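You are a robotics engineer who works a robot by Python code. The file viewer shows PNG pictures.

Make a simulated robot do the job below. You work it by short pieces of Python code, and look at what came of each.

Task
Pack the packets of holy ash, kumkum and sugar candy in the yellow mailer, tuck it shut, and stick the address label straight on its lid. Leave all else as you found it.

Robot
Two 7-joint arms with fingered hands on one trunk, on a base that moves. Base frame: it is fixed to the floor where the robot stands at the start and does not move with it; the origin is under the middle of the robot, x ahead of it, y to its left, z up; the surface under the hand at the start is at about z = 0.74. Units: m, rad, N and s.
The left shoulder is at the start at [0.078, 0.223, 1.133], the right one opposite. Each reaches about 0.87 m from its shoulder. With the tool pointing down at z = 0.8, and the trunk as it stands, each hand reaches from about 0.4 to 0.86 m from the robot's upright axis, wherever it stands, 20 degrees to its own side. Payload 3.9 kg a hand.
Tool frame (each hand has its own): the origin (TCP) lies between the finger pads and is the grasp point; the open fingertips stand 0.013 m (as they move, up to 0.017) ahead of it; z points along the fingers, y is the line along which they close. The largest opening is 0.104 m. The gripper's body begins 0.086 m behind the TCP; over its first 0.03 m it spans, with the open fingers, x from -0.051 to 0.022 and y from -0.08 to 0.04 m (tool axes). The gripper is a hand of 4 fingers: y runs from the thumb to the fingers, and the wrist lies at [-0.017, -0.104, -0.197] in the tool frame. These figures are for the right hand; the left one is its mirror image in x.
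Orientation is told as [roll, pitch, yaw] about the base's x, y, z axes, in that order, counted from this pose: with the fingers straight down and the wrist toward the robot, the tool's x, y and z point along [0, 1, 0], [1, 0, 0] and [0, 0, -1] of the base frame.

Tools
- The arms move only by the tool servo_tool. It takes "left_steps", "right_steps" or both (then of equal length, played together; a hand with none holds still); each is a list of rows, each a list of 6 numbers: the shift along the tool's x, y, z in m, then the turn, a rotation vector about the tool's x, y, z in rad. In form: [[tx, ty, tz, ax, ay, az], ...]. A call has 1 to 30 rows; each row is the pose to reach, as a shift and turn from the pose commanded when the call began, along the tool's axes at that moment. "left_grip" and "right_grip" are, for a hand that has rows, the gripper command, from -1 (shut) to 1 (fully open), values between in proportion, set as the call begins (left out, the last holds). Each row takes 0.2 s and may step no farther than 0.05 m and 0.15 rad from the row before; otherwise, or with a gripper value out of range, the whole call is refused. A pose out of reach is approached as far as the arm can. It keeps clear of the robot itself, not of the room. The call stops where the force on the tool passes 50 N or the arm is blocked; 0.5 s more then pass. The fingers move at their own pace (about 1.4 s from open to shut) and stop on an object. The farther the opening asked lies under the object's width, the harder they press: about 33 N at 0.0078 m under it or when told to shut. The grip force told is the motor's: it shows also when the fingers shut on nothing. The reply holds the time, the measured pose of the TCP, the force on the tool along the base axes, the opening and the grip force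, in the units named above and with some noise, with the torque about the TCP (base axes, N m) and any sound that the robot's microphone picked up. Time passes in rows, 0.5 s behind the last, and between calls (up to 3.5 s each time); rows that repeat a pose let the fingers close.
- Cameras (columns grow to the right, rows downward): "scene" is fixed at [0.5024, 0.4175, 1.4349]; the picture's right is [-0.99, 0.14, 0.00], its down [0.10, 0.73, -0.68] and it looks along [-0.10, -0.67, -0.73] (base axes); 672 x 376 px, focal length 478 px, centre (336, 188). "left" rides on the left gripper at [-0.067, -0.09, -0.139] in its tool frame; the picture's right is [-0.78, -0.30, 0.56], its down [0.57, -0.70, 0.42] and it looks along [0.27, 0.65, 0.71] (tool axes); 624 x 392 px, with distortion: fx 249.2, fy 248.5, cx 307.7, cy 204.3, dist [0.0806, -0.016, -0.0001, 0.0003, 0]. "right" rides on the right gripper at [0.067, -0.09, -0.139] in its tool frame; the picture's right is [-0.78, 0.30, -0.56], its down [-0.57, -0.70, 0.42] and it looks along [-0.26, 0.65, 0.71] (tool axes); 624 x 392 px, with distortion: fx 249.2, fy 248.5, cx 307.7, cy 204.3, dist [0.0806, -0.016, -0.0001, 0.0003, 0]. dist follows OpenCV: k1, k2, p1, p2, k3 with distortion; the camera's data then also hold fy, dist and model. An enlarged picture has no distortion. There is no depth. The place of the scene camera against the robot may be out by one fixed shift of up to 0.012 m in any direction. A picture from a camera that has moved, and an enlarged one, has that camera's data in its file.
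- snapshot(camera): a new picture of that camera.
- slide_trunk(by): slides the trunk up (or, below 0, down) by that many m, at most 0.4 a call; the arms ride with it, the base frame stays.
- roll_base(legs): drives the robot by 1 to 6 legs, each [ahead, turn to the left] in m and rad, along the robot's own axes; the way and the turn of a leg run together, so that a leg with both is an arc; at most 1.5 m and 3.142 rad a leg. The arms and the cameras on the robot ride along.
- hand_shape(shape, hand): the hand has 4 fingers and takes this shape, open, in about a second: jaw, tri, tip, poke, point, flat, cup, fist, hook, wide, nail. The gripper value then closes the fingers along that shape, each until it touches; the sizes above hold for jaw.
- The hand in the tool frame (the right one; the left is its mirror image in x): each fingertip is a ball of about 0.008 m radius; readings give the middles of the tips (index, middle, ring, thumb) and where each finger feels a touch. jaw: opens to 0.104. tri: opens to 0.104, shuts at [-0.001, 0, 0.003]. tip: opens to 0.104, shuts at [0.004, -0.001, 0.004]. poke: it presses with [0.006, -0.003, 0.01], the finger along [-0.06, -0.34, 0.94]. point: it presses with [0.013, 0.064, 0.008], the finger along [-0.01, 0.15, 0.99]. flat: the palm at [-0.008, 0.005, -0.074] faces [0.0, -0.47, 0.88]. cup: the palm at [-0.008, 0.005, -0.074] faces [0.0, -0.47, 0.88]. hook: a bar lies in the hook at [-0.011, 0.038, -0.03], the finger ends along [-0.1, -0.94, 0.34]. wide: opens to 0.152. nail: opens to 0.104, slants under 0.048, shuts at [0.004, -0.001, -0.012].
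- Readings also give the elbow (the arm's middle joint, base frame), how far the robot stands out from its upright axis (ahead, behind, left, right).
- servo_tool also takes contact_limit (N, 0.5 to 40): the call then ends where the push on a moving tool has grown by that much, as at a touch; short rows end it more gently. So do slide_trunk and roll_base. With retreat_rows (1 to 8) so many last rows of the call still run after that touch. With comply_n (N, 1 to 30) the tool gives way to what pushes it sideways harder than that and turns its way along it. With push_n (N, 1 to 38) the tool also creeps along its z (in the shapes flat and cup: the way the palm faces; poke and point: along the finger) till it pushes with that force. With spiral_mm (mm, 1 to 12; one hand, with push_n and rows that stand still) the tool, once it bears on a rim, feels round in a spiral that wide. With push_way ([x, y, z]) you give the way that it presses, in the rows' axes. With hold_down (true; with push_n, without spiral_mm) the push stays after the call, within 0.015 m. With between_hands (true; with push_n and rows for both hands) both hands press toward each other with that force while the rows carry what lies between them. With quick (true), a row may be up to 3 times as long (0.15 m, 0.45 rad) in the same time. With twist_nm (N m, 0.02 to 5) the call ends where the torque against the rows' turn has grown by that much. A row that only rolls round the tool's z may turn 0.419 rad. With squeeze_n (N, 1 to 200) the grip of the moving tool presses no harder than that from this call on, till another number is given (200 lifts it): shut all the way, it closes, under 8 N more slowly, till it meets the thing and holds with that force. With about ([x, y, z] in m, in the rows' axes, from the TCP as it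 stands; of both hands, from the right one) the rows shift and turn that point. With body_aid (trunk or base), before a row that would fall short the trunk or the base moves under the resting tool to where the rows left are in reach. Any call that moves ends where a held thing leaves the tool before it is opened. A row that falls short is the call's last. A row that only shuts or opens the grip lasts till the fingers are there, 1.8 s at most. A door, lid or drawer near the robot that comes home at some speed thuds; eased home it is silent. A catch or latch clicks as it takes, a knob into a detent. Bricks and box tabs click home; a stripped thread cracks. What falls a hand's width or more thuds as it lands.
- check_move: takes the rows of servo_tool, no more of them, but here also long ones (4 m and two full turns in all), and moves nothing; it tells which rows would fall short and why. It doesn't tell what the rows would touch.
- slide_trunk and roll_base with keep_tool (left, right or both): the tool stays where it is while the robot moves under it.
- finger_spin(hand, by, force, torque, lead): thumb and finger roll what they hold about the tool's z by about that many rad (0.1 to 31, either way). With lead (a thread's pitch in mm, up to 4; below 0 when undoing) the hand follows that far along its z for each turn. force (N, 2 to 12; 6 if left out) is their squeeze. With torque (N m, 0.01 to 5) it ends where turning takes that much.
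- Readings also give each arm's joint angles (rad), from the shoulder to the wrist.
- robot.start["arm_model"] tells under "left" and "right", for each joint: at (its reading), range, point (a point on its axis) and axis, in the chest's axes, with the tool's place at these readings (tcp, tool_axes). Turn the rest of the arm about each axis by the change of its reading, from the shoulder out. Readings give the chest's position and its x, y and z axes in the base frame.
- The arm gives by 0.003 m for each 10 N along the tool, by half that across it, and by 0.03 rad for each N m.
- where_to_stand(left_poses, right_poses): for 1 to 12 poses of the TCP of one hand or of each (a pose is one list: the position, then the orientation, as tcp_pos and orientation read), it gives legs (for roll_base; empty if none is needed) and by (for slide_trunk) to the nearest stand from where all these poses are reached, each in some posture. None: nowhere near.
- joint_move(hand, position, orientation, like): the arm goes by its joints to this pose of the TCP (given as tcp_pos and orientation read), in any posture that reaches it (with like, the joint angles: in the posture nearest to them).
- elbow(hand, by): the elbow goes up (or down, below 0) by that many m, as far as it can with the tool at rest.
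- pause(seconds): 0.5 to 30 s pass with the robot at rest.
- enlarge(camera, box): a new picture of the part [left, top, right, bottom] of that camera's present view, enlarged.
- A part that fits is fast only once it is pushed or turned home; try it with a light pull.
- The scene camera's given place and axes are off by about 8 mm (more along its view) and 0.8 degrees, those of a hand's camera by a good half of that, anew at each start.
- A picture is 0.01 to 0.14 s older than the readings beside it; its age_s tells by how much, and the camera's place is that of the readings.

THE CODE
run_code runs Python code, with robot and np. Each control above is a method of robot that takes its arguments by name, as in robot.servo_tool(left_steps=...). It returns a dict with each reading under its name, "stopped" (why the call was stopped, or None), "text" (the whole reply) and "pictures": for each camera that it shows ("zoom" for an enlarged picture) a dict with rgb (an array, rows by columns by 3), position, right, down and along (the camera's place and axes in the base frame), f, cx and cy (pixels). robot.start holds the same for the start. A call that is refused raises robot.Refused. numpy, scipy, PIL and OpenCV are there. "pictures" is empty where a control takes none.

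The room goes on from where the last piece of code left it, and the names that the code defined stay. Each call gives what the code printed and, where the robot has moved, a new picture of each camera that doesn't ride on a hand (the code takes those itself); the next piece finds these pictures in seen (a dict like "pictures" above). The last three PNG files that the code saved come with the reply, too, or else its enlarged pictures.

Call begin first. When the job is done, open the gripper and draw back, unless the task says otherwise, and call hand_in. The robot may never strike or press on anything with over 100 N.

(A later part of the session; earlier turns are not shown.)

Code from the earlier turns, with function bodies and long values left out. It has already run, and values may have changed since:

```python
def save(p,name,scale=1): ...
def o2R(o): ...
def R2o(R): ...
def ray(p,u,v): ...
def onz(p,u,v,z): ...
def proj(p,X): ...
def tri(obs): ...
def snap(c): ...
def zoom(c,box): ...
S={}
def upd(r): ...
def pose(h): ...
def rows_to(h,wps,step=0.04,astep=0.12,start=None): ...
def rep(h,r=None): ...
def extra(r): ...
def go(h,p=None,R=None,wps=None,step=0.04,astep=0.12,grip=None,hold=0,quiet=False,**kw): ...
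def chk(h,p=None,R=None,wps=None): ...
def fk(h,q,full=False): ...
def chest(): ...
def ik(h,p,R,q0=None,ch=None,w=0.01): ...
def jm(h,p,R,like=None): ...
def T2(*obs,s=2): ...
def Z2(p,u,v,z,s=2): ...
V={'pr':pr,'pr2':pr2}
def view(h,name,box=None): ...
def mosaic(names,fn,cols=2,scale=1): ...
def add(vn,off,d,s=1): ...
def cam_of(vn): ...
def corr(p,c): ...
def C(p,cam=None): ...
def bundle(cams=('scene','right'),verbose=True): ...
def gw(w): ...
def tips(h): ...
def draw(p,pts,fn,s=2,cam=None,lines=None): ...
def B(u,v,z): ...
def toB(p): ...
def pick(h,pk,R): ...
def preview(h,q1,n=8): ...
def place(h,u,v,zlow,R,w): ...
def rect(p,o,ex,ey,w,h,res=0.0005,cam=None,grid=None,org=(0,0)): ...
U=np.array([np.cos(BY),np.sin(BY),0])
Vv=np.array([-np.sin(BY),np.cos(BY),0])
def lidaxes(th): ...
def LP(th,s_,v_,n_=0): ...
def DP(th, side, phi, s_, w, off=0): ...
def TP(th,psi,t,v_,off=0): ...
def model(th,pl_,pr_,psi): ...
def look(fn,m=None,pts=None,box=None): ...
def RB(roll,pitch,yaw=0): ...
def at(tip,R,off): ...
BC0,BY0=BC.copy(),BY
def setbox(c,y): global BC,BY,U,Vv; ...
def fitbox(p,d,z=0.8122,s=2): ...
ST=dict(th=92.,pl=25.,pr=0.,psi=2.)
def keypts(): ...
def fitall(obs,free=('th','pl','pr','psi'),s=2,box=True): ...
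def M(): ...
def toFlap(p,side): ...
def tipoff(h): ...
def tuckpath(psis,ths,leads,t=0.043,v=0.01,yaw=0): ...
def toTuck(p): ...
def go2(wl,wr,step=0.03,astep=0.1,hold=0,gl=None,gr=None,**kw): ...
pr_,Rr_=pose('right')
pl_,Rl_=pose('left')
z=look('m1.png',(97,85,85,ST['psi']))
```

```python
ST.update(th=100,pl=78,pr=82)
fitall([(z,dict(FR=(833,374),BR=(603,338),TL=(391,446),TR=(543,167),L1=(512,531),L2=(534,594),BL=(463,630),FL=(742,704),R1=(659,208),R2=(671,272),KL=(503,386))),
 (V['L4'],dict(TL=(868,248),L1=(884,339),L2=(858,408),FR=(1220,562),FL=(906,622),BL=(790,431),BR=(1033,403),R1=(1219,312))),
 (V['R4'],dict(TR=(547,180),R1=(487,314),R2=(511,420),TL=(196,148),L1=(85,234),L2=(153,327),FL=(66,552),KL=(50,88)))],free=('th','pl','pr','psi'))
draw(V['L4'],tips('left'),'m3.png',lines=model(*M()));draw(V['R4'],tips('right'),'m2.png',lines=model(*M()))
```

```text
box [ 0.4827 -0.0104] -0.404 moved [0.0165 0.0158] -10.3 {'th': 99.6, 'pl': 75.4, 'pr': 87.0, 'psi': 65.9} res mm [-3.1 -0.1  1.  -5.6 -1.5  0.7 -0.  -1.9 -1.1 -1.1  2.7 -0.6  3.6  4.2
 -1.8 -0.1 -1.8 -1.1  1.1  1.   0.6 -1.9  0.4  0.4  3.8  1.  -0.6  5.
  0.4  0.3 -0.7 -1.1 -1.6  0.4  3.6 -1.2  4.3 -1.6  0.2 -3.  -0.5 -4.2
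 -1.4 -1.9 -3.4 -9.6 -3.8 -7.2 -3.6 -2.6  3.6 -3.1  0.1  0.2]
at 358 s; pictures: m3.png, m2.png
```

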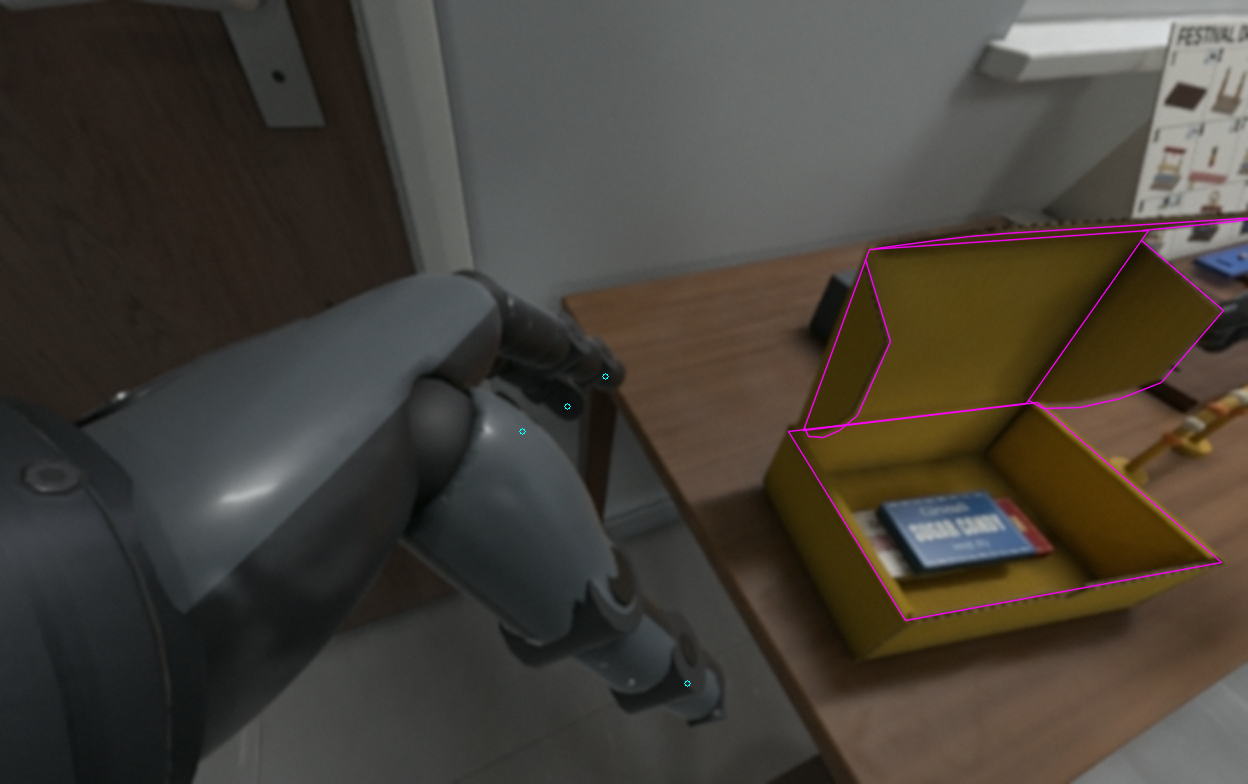

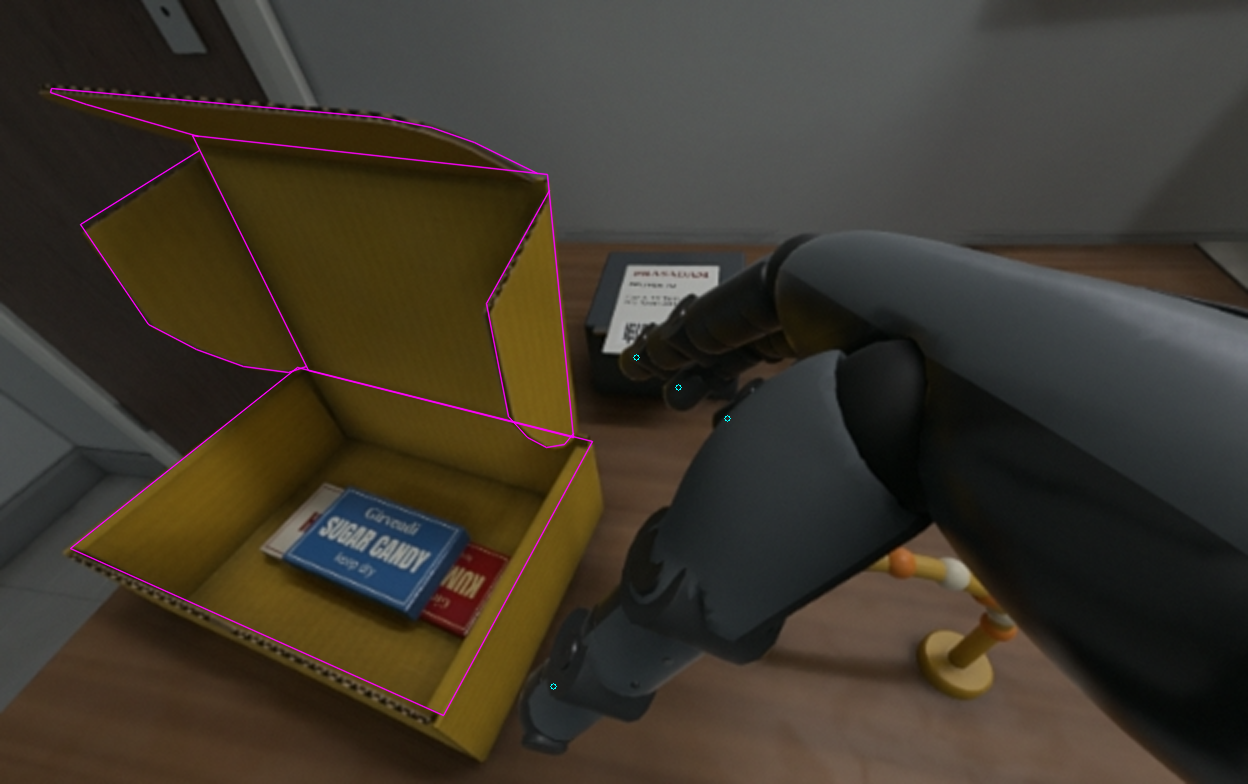

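```python
Rw=RB(0,0,0.0)
pr_,Rr_=pose('right')
go('right',wps=[(pr_-0.03*Vv-0.04*U+[0,0,0.02],RB(0.4,0,0)),(B(-0.072,-0.045,0.90),Rw),(B(-0.072,-0.045,0.84),Rw)],grip=gw(0.035),step=0.025)
go('right',B(-0.072,-0.045,0.790),Rw,step=0.01,contact_limit=3)
r=upd(robot.servo_tool(right_steps=[[0]*6]*8,right_grip=-1,squeeze_n=16)); rep('right'); extra(r)
z=look('m1.png',M(),tips('right'))
```

```text
right pos [ 0.3978 -0.0217  0.8374] ori [-0.006 -0.004 -0.407] F [0.7, -0.5, 1.0] w 0.0351 gf 0.1 stopped: None
  >> right joints allow a turn about the tool's z of: [0.524, -3.316]
right pos [ 0.3988 -0.0249  0.7923] ori [-0.001 -0.001 -0.41 ] F [-0.1, 0.6, -0.2] w 0.0351 gf 0.1 stopped: None
  >> right joints allow a turn about the tool's z of: [0.349, -2.618]
right pos [ 0.3989 -0.0249  0.7923] ori [-0.001 -0.001 -0.408] F [0.7, 0.4, -0.6] w 0.0019 gf 16.2 stopped: None
  >> left_mean force: [-0.16, 0.04, 0.12] | right_mean force: [-0.21, 0.24, 0.0] | right_touch: [[0.0069, -0.001, 0.0027], [-0.0104, -0.0015, 0.0025], [-0.0304, -0.0007, 0.0012], [0.0002, -0.0037, 0.0025]] | right joints allow a turn about the tool's z of: [0.349, -2.618]
at 369 s; pictures: scene, m1.png
```

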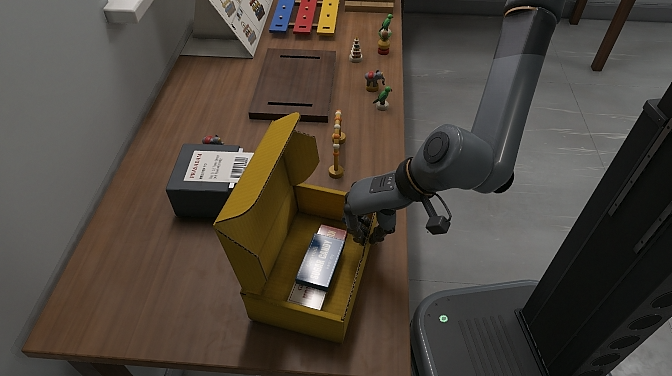

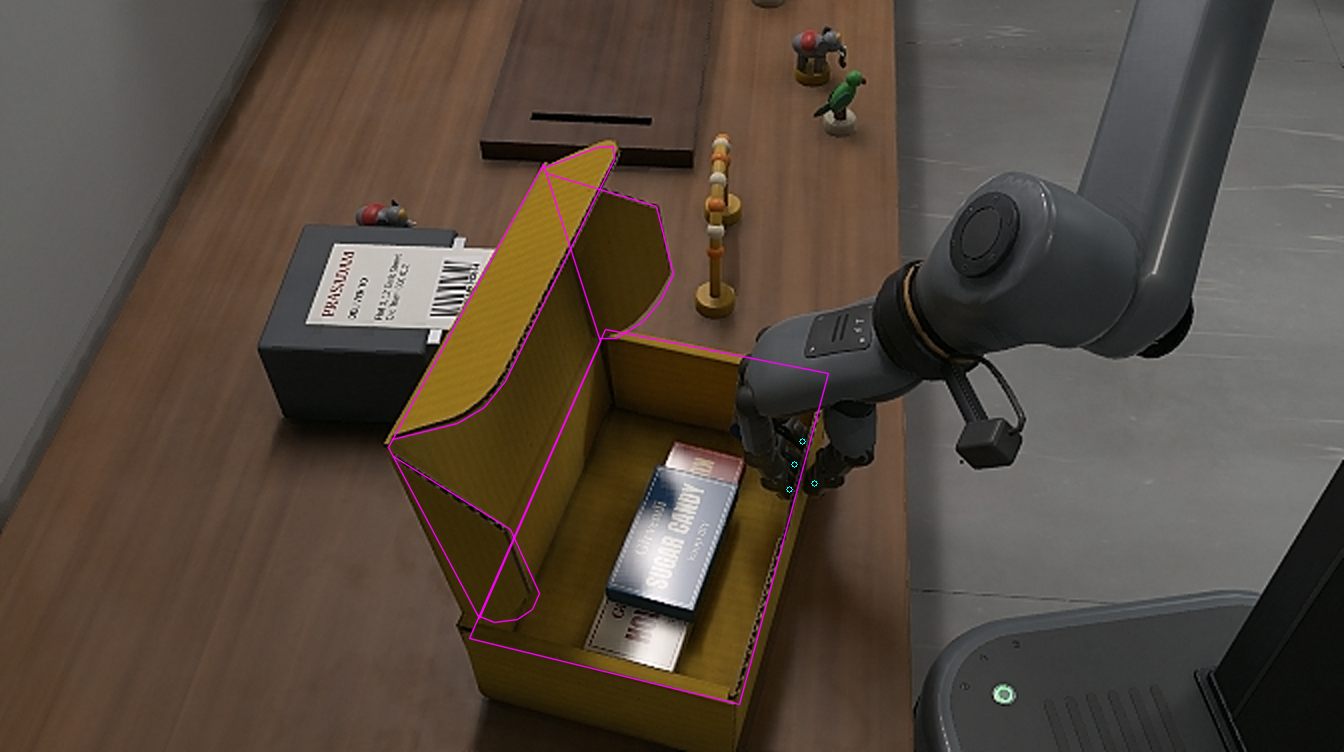

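```python
setbox(BC0,BY0)
go('right',B(-0.070,-0.045,0.7925),RB(0,0,0.01),step=0.004,astep=0.02)
r=upd(robot.servo_tool(right_steps=[[0]*6]*8,push_n=7,hold_down=True)); rep('right'); extra(r)
r=upd(robot.hand_shape(shape='poke',hand='left')); rep('left'); extra(r); print(S['left_fingertips'])
z=look('m1.png',M(),tips('right'))
view('left','L4'); draw(V['L4'],tips('left'),'m3.png',lines=model(*M()))
```

```text
right pos [ 0.3883 -0.0547  0.7916] ori [ 0.005 -0.001 -0.214] F [0.1, 0.2, 0.3] w 0.0022 gf 15.9 stopped: None
  >> right_touch: [[0.0077, 0.0005, 0.0029], [-0.011, -0.0023, 0.0021], [-0.0292, -0.002, 0.0001], [-0.0004, -0.0033, 0.002]] | right joints allow a turn about the tool's z of: [0.873, -2.618]
right pos [ 0.3876 -0.054   0.7907] ori [ 0.005 -0.006 -0.215] F [-0.7, -1.0, 8.2] w 0.0025 gf 16.0 stopped: None
  >> left_mean force: [0.15, -0.01, -0.06] | right_mean force: [-1.06, -1.18, 6.73] | right_still pressing with: 7 | right_touch: [[0.0086, 0.0003, 0.003], [-0.0109, -0.0021, 0.0018], [-0.029, -0.0041, 0.0], [0.0001, -0.0041, 0.0016]] | right joints allow a turn about the tool's z of: [0.698, -2.618]
left pos [0.5481 0.2844 0.9555] ori [-0.707  0.002 -0.333] F [0.0, 0.2, 0.2] w 0.0 gf 0.1 stopped: None
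  >> right_still pressing with: 7 | right_touch: [[0.0076, -0.0001, 0.0032], [-0.0108, -0.0022, 0.0024], [-0.0292, -0.0045, 0.0001], [-0.0005, -0.0032, 0.0033]]
[[-0.0067, 0.0009, 0.0033], [0.0108, -0.0032, -0.0415], [0.0302, -0.0075, -0.0503], [-0.0146, 0.0003, -0.0349]]
at 377 s; pictures: scene, m1.png, m3.png
```

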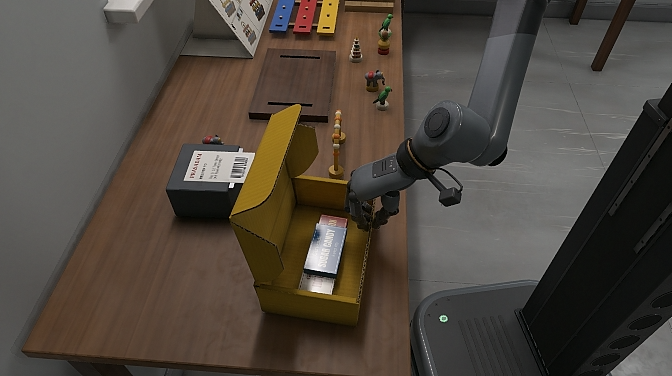

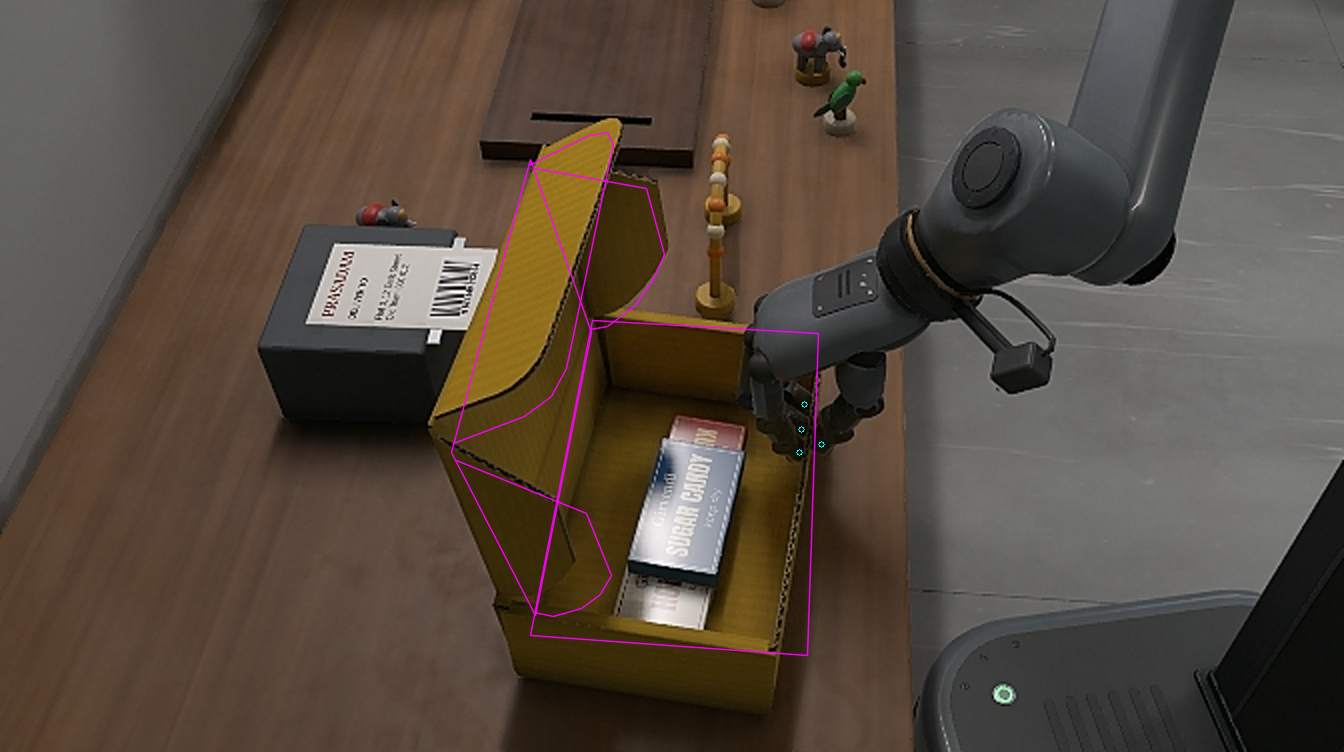

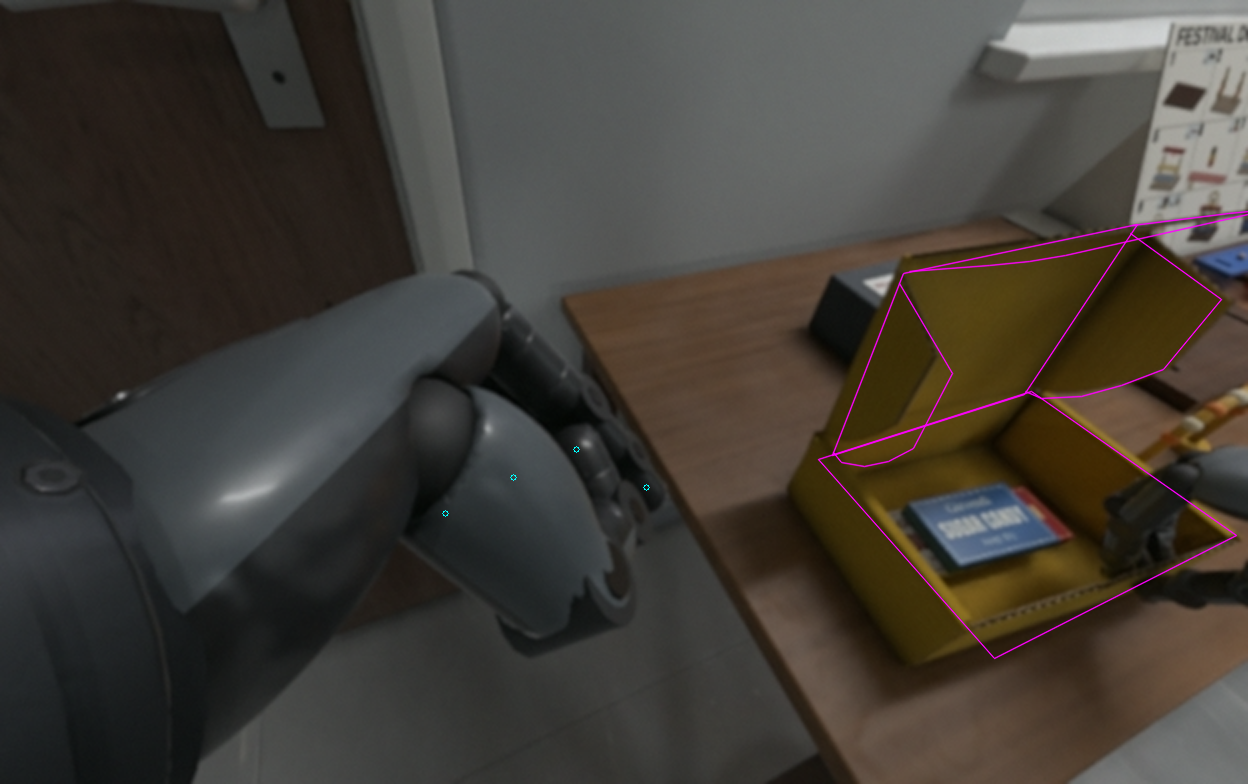

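```python
fitall([(z,dict(BR=(596,311),TL=(429,423),TR=(541,146),L1=(557,499),L2=(577,562),BL=(494,605),FL=(776,653),R1=(657,181),R2=(668,245))),
 (V['L4'],dict(TL=(903,258),L1=(936,355),L2=(901,424),FL=(972,629),BL=(815,435),R1=(1231,298)))],free=('th','pl','pr'))
PK=np.array([-0.0067,0.0009,0.0033])
RP=RB(-1.0,0,0.45)
th=ST['th']; SS=0.088
W=[at(DP(th,1,ST['pl'],SS+0.01,0.04,0.08),RP,PK),at(DP(th,1,ST['pl'],SS,0.038,0.016),RP,PK)]
r=chk('left',wps=W+[at(DP(th+8,1,125,SS,0.038,0.009),RP,PK)])
if 'every row' in r['text']:
    go('left',wps=W[:1],step=0.03); go('left',wps=W[1:],step=0.015,contact_limit=3)
    view('left','L4'); draw(V['L4'],tips('left'),'m3.png',lines=model(*M()))
    view('right','R4'); draw(V['R4'],tips('left'),'m2.png',lines=model(*M()))
```

```text
box [ 0.4727 -0.0339] -0.301 moved [ 0.0065 -0.0077] -4.4 {'th': 98.7, 'pl': 73.9, 'pr': 87.1, 'psi': 65.9} res mm [-0.  -2.3 -0.   1.5 -1.3 -1.  -1.1 -0.   1.6  0.1  5.3  4.6 -0.5 -0.7
 -3.1 -0.5 -0.2  1.   0.6 -0.6  0.9 -1.4 -1.   1.5 -3.6 -1.2  1.1  3.6
  0.8  1.3]
every row is in reach
left fingertips at the last pose, as now bent (base frame): [[0.56, 0.034, 0.906], [0.549, 0.083, 0.917], [0.543, 0.1, 0.906], [0.552, 0.068, 0.929]]
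left pos [0.5961 0.1356 0.9056] ori [-0.999  0.     0.149] F [-1.1, -0.1, -0.4] w 0.0 gf 0.0 stopped: None
  >> right_still pressing with: 7 | right_touch: [[0.0079, -0.0001, 0.0032], [-0.0111, -0.0015, 0.0029], [-0.029, -0.0044, 0.0002], [0.0004, -0.0041, 0.0011]] | left joints allow a turn about the tool's z of: [0.0, 0.0]
left pos [0.5626 0.0802 0.9017] ori [-0.999 -0.002  0.148] F [0.3, -1.5, -0.2] w 0.0 gf 0.0 stopped: None
  >> right_still pressing with: 7 | right_touch: [[0.0077, 0.0001, 0.0028], [-0.0107, -0.0015, 0.0019], [-0.0287, -0.0044, -0.0002], [-0.0012, -0.0042, 0.0016]] | left joints allow a turn about the tool's z of: [0.0, 0.0]
at 383 s; pictures: scene, m3.png, m2.png
```

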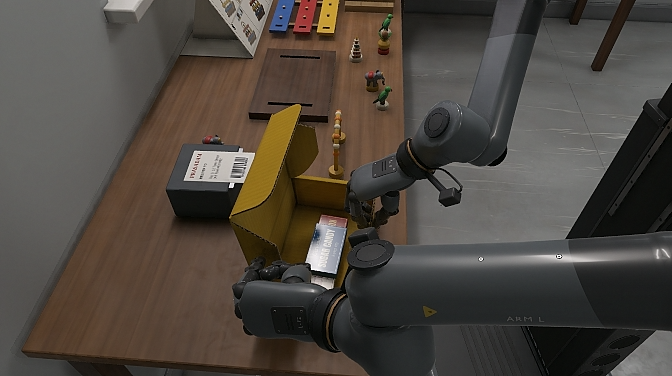

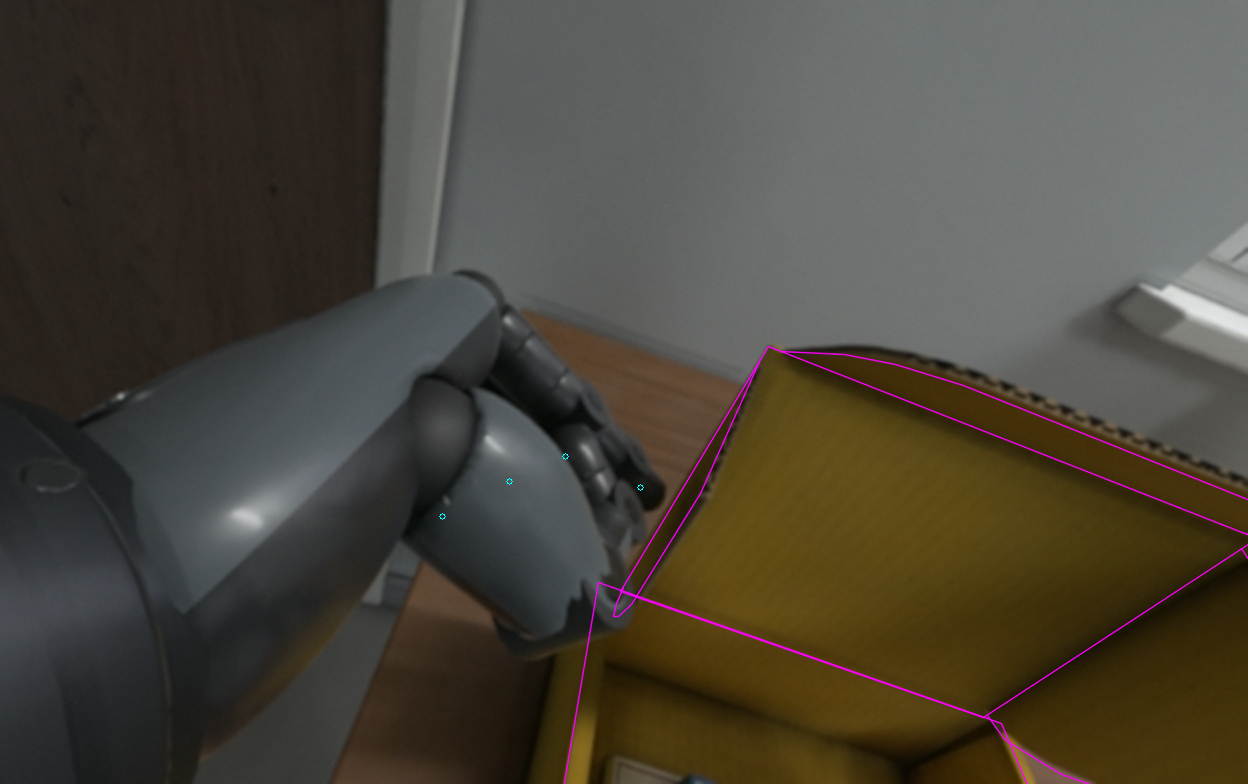

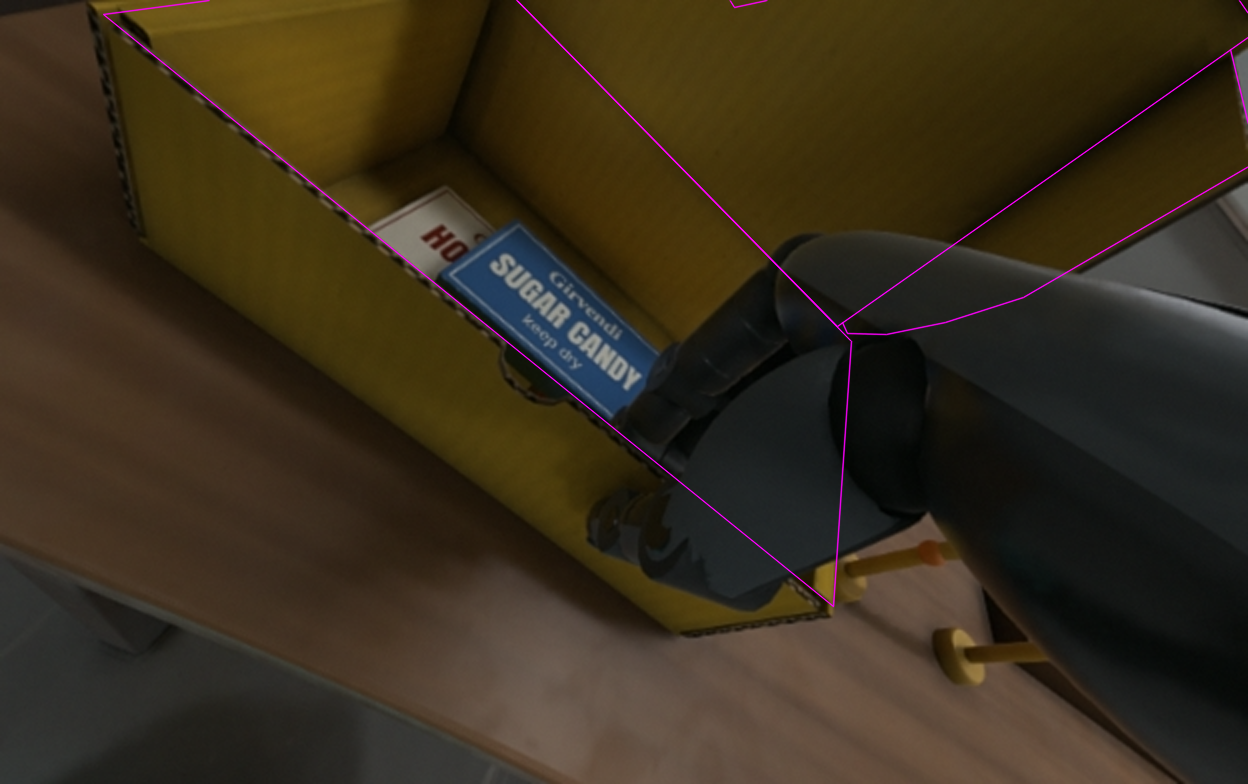

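```python
print(S['left_joint angles'])
fr=np.linspace(0,1,8)
go('left',wps=[at(DP(th+3*f,1,74+38*f,SS,0.038-0.002*f,0.011-0.002*f),RP,PK) for f in fr],step=0.005,hold=3,contact_limit=8)
view('left','L4'); draw(V['L4'],tips('left'),'m3.png',lines=model(th+3,112,ST['pr'],ST['psi']))
z=look('m1.png',(th+3,112,ST['pr'],ST['psi']),tips('left'))
```

```text
[0.182, 0.358, -0.492, 1.187, 1.672, -0.319, -0.178]
left pos [0.5543 0.0504 0.904 ] ori [-0.999 -0.002  0.148] F [-0.7, 1.9, 1.2] w 0.0 gf 0.0 stopped: None
  >> left_mean force: [0.03, 1.58, 0.67] | left_touch: [[-0.0111, 0.0021, 0.0111], -, -, -] | right_mean force: [0.24, -1.62, 6.6] | right_still pressing with: 7 | right_touch: [[0.0078, 0.0, 0.003], [-0.011, -0.0013, 0.0016], [-0.0294, -0.0041, -0.0001], [-0.0009, -0.0041, 0.0019]] | left joints allow a turn about the tool's z of: [0.0, 0.0]
at 387 s; pictures: scene, m3.png, m1.png
```

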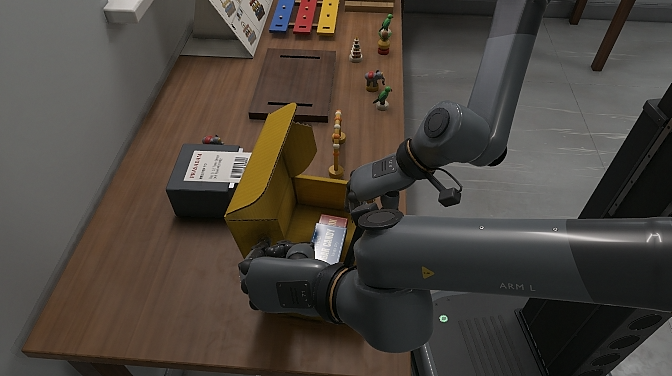

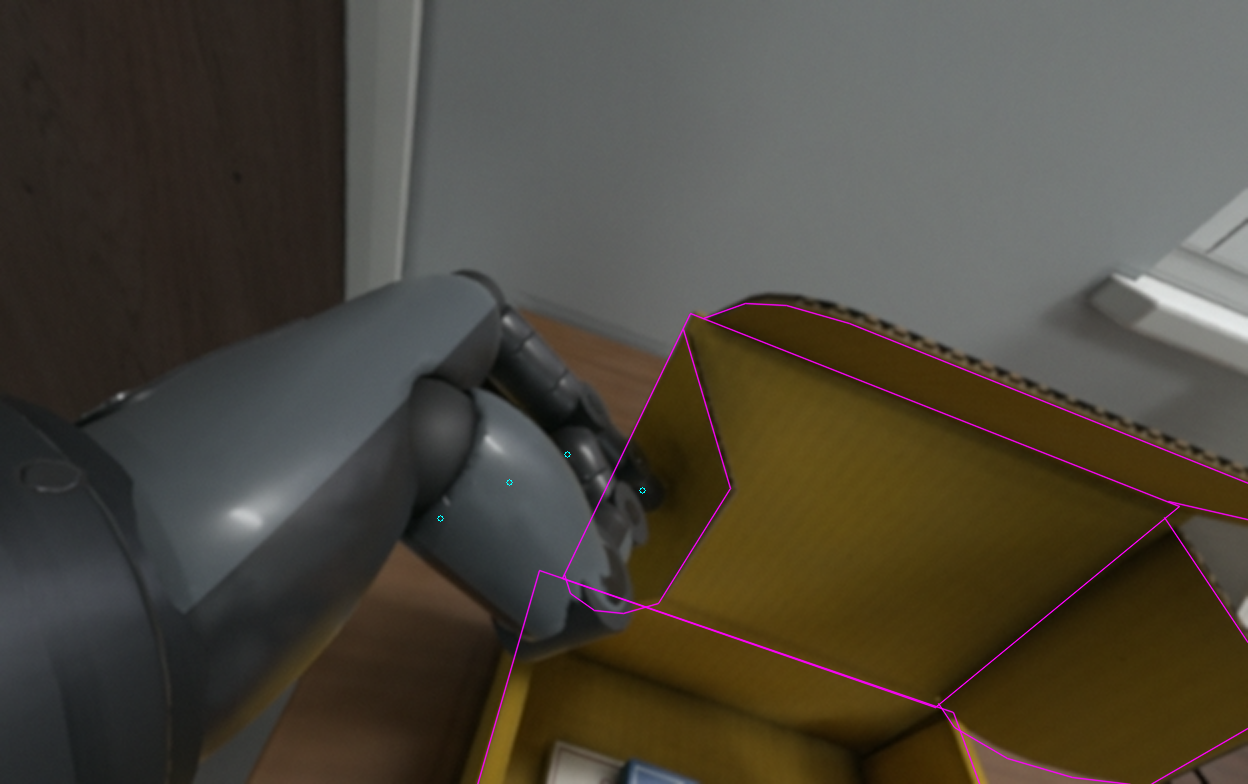

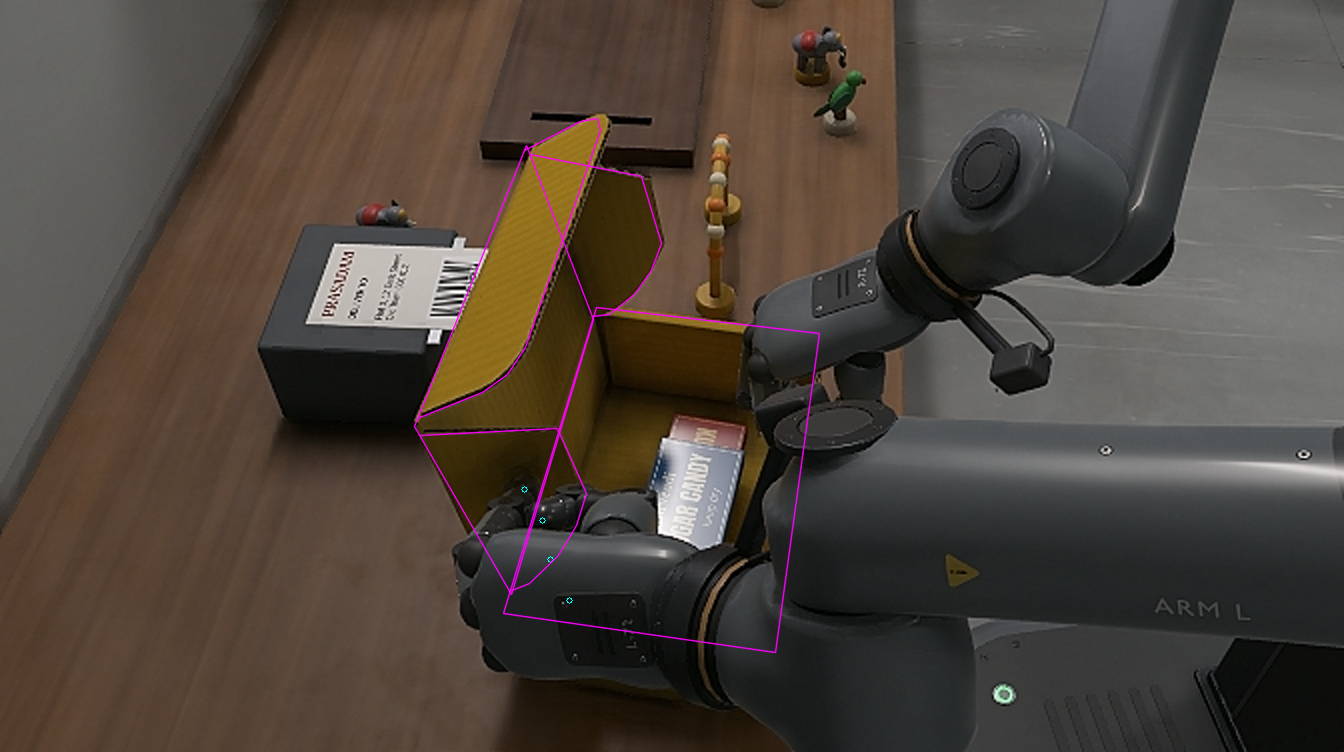

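```python
fr=np.linspace(0.25,1,4)
go('left',wps=[at(DP(th+3+2*f,1,112+14*f,SS,0.036-0.001*f,0.009),RP,PK) for f in fr],step=0.005,hold=3,contact_limit=8)
view('left','L4'); draw(V['L4'],tips('left'),'m2.png',lines=model(th+5,126,ST['pr'],ST['psi']))
go('left',wps=[at(DP(th+3,1,100,SS,0.036,0.011),RP,PK),at(DP(th,1,85,SS,0.04,0.03),RP,PK)],step=0.008)
view('left','L5'); draw(V['L5'],tips('left'),'m3.png',lines=model(th+1,90,ST['pr'],ST['psi']))
z=look('m1.png',(th+1,90,ST['pr'],ST['psi']),tips('left'))
```

```text
left pos [0.5568 0.0421 0.9024] ori [-0.999 -0.002  0.149] F [-0.8, 0.9, -0.2] w 0.0 gf 0.2 stopped: None
  >> left_mean force: [-0.27, 2.1, 0.61] | left_touch: [[-0.0107, 0.0019, 0.0122], -, -, -] | right_mean force: [0.96, -2.09, 7.58] | right_still pressing with: 7 | right_touch: [[0.0072, -0.0002, 0.0036], [-0.0103, -0.0023, 0.003], [-0.0288, -0.0035, 0.001], [0.0001, -0.0039, 0.0019]] | left joints allow a turn about the tool's z of: [0.0, 0.0]
left pos [0.558  0.0883 0.9017] ori [-0.999 -0.002  0.148] F [0.6, 0.7, 0.4] w 0.0 gf 0.1 stopped: None
  >> right_still pressing with: 7 | right_touch: [[0.0076, 0.0005, 0.0038], [-0.0107, -0.0027, 0.0023], [-0.0289, -0.0038, 0.0005], [-0.0004, -0.0044, 0.0017]] | left joints allow a turn about the tool's z of: [0.0, 0.0]
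at 392 s; pictures: scene, m2.png, m3.png, m1.png
```

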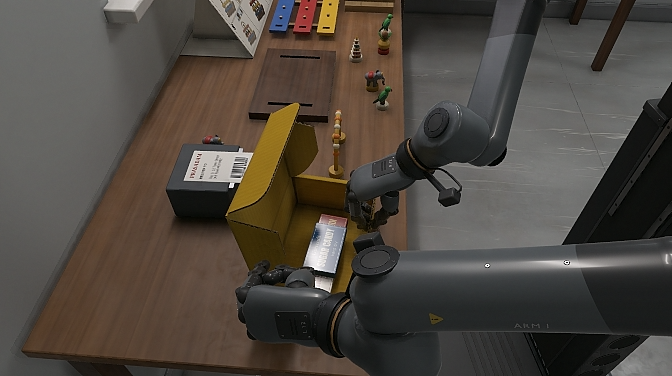

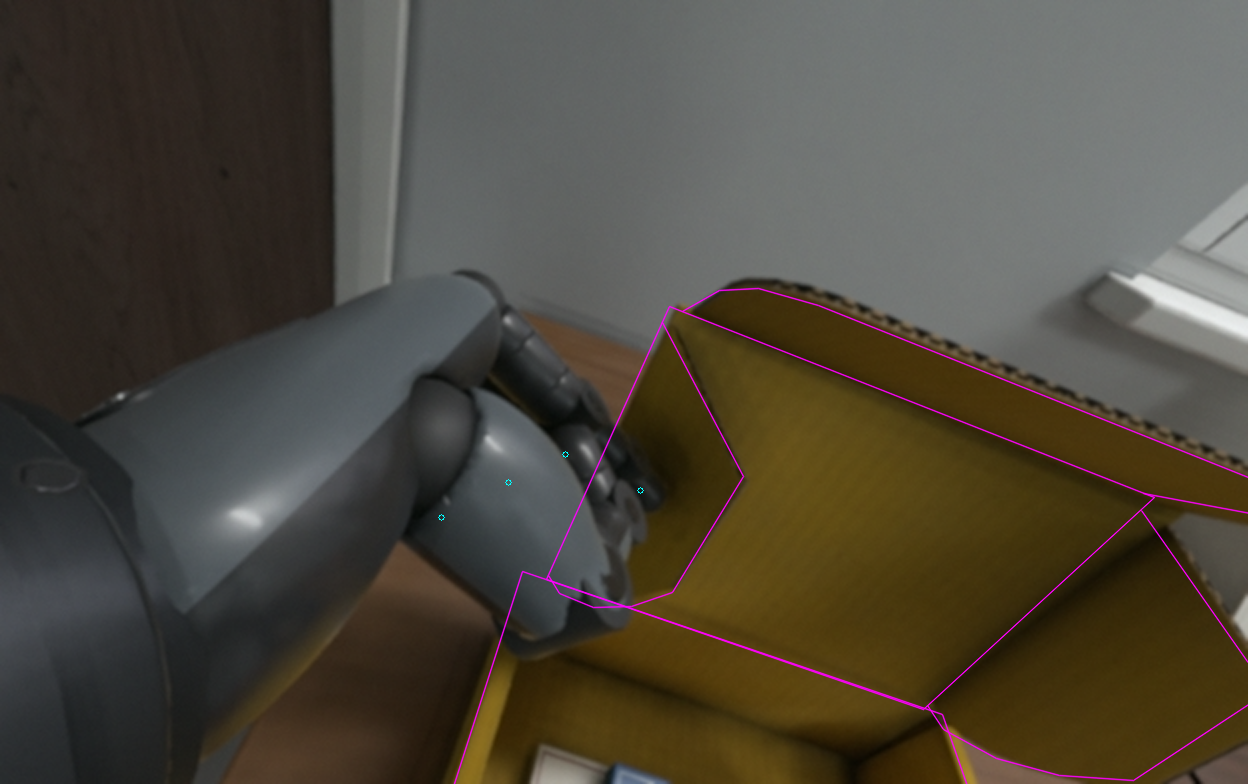

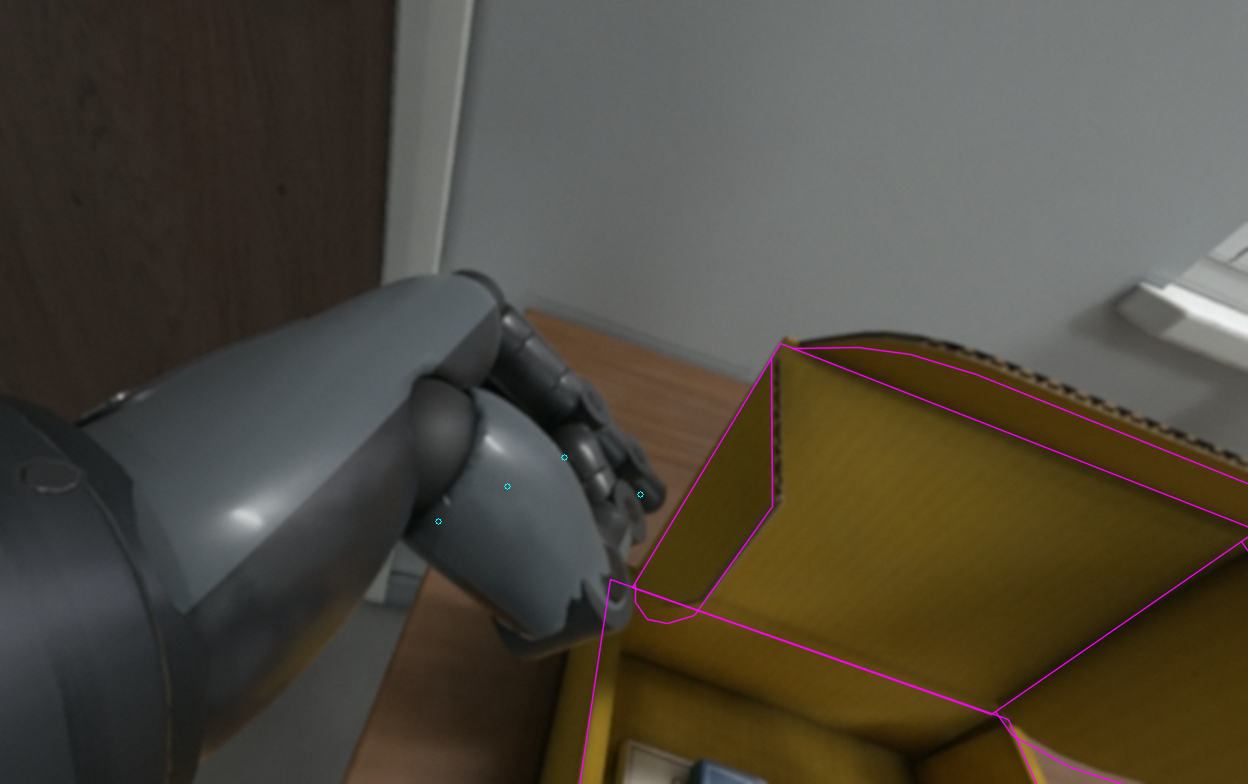

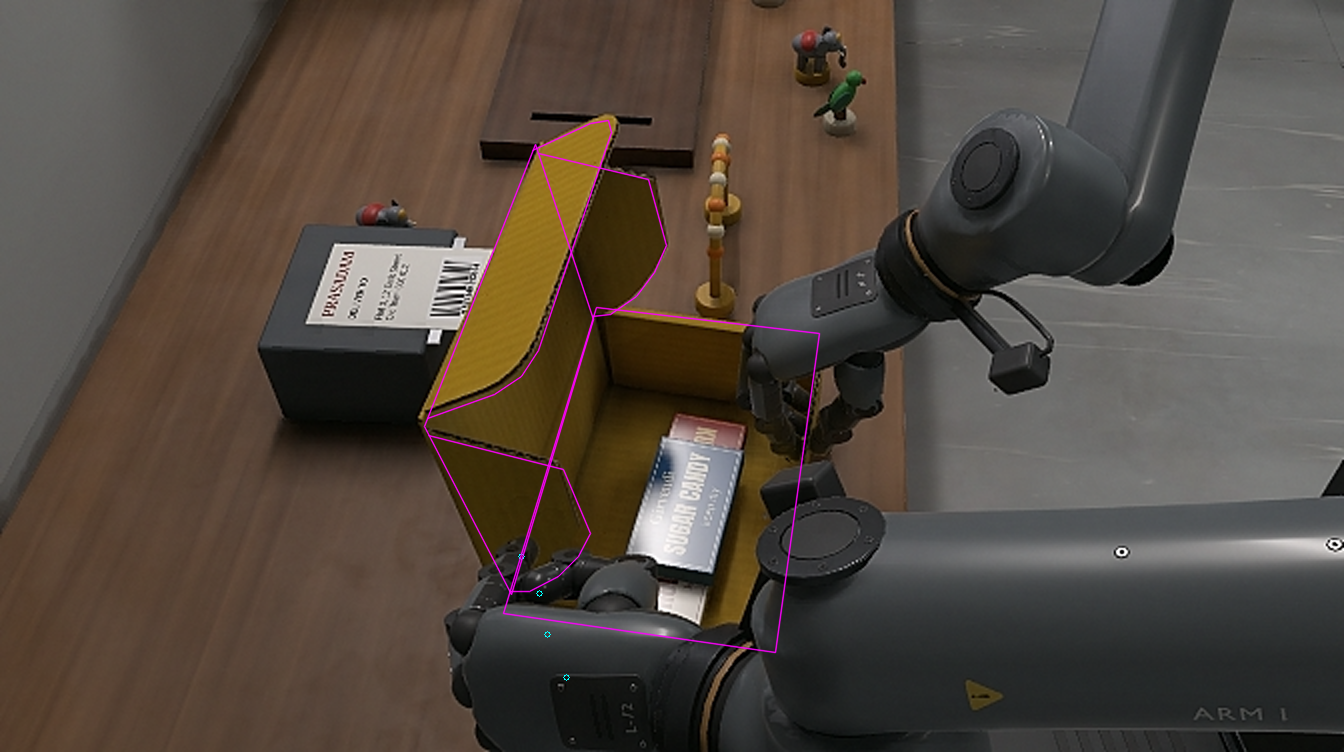

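```python
ST.update(th=100,pl=91)
p,R=pose('left')
go('left',wps=[(p+0.06*Vv+[0,0,0.02],R),(B(0.02,0.28,1.03),RB(-0.3,0.1,0))],step=0.03)
r=upd(robot.hand_shape(shape='flat',hand='left')); rep('left'); extra(r); print(S['left_fingertips'],S['left_joint angles'])
view('left','L5'); draw(V['L5'],tips('left'),'m3.png',lines=model(*M()))
z=look('m1.png',M(),tips('left'))
```

```text
left pos [0.576  0.2286 1.0308] ori [-0.308  0.107 -0.302] F [-0.5, -0.3, -0.1] w 0.0 gf 0.0 stopped: None
  >> right_still pressing with: 7 | right_touch: [[0.0085, 0.0004, 0.0029], [-0.0107, -0.0018, 0.0017], [-0.0286, -0.0041, 0.0005], [-0.0005, -0.0039, 0.0022]] | left joints allow a turn about the tool's z of: [1.396, -2.618]
left pos [0.5762 0.2282 1.0307] ori [-0.309  0.105 -0.302] F [0.5, 1.1, 0.8] w 0.0 gf 0.0 stopped: None
  >> right_still pressing with: 7 | right_touch: [[0.0079, 0.0002, 0.0028], [-0.0096, -0.0013, 0.0014], [-0.0292, -0.004, -0.0002], [-0.0012, -0.0032, 0.0017]]
[[-0.0153, 0.0939, -0.0225], [0.0107, 0.1025, -0.0152], [0.0373, 0.088, -0.0148], [-0.0439, 0.0529, -0.0443]] [0.412, 0.951, -0.73, 1.648, 1.121, -0.784, 0.346]
at 396 s; pictures: scene, m3.png, m1.png
```

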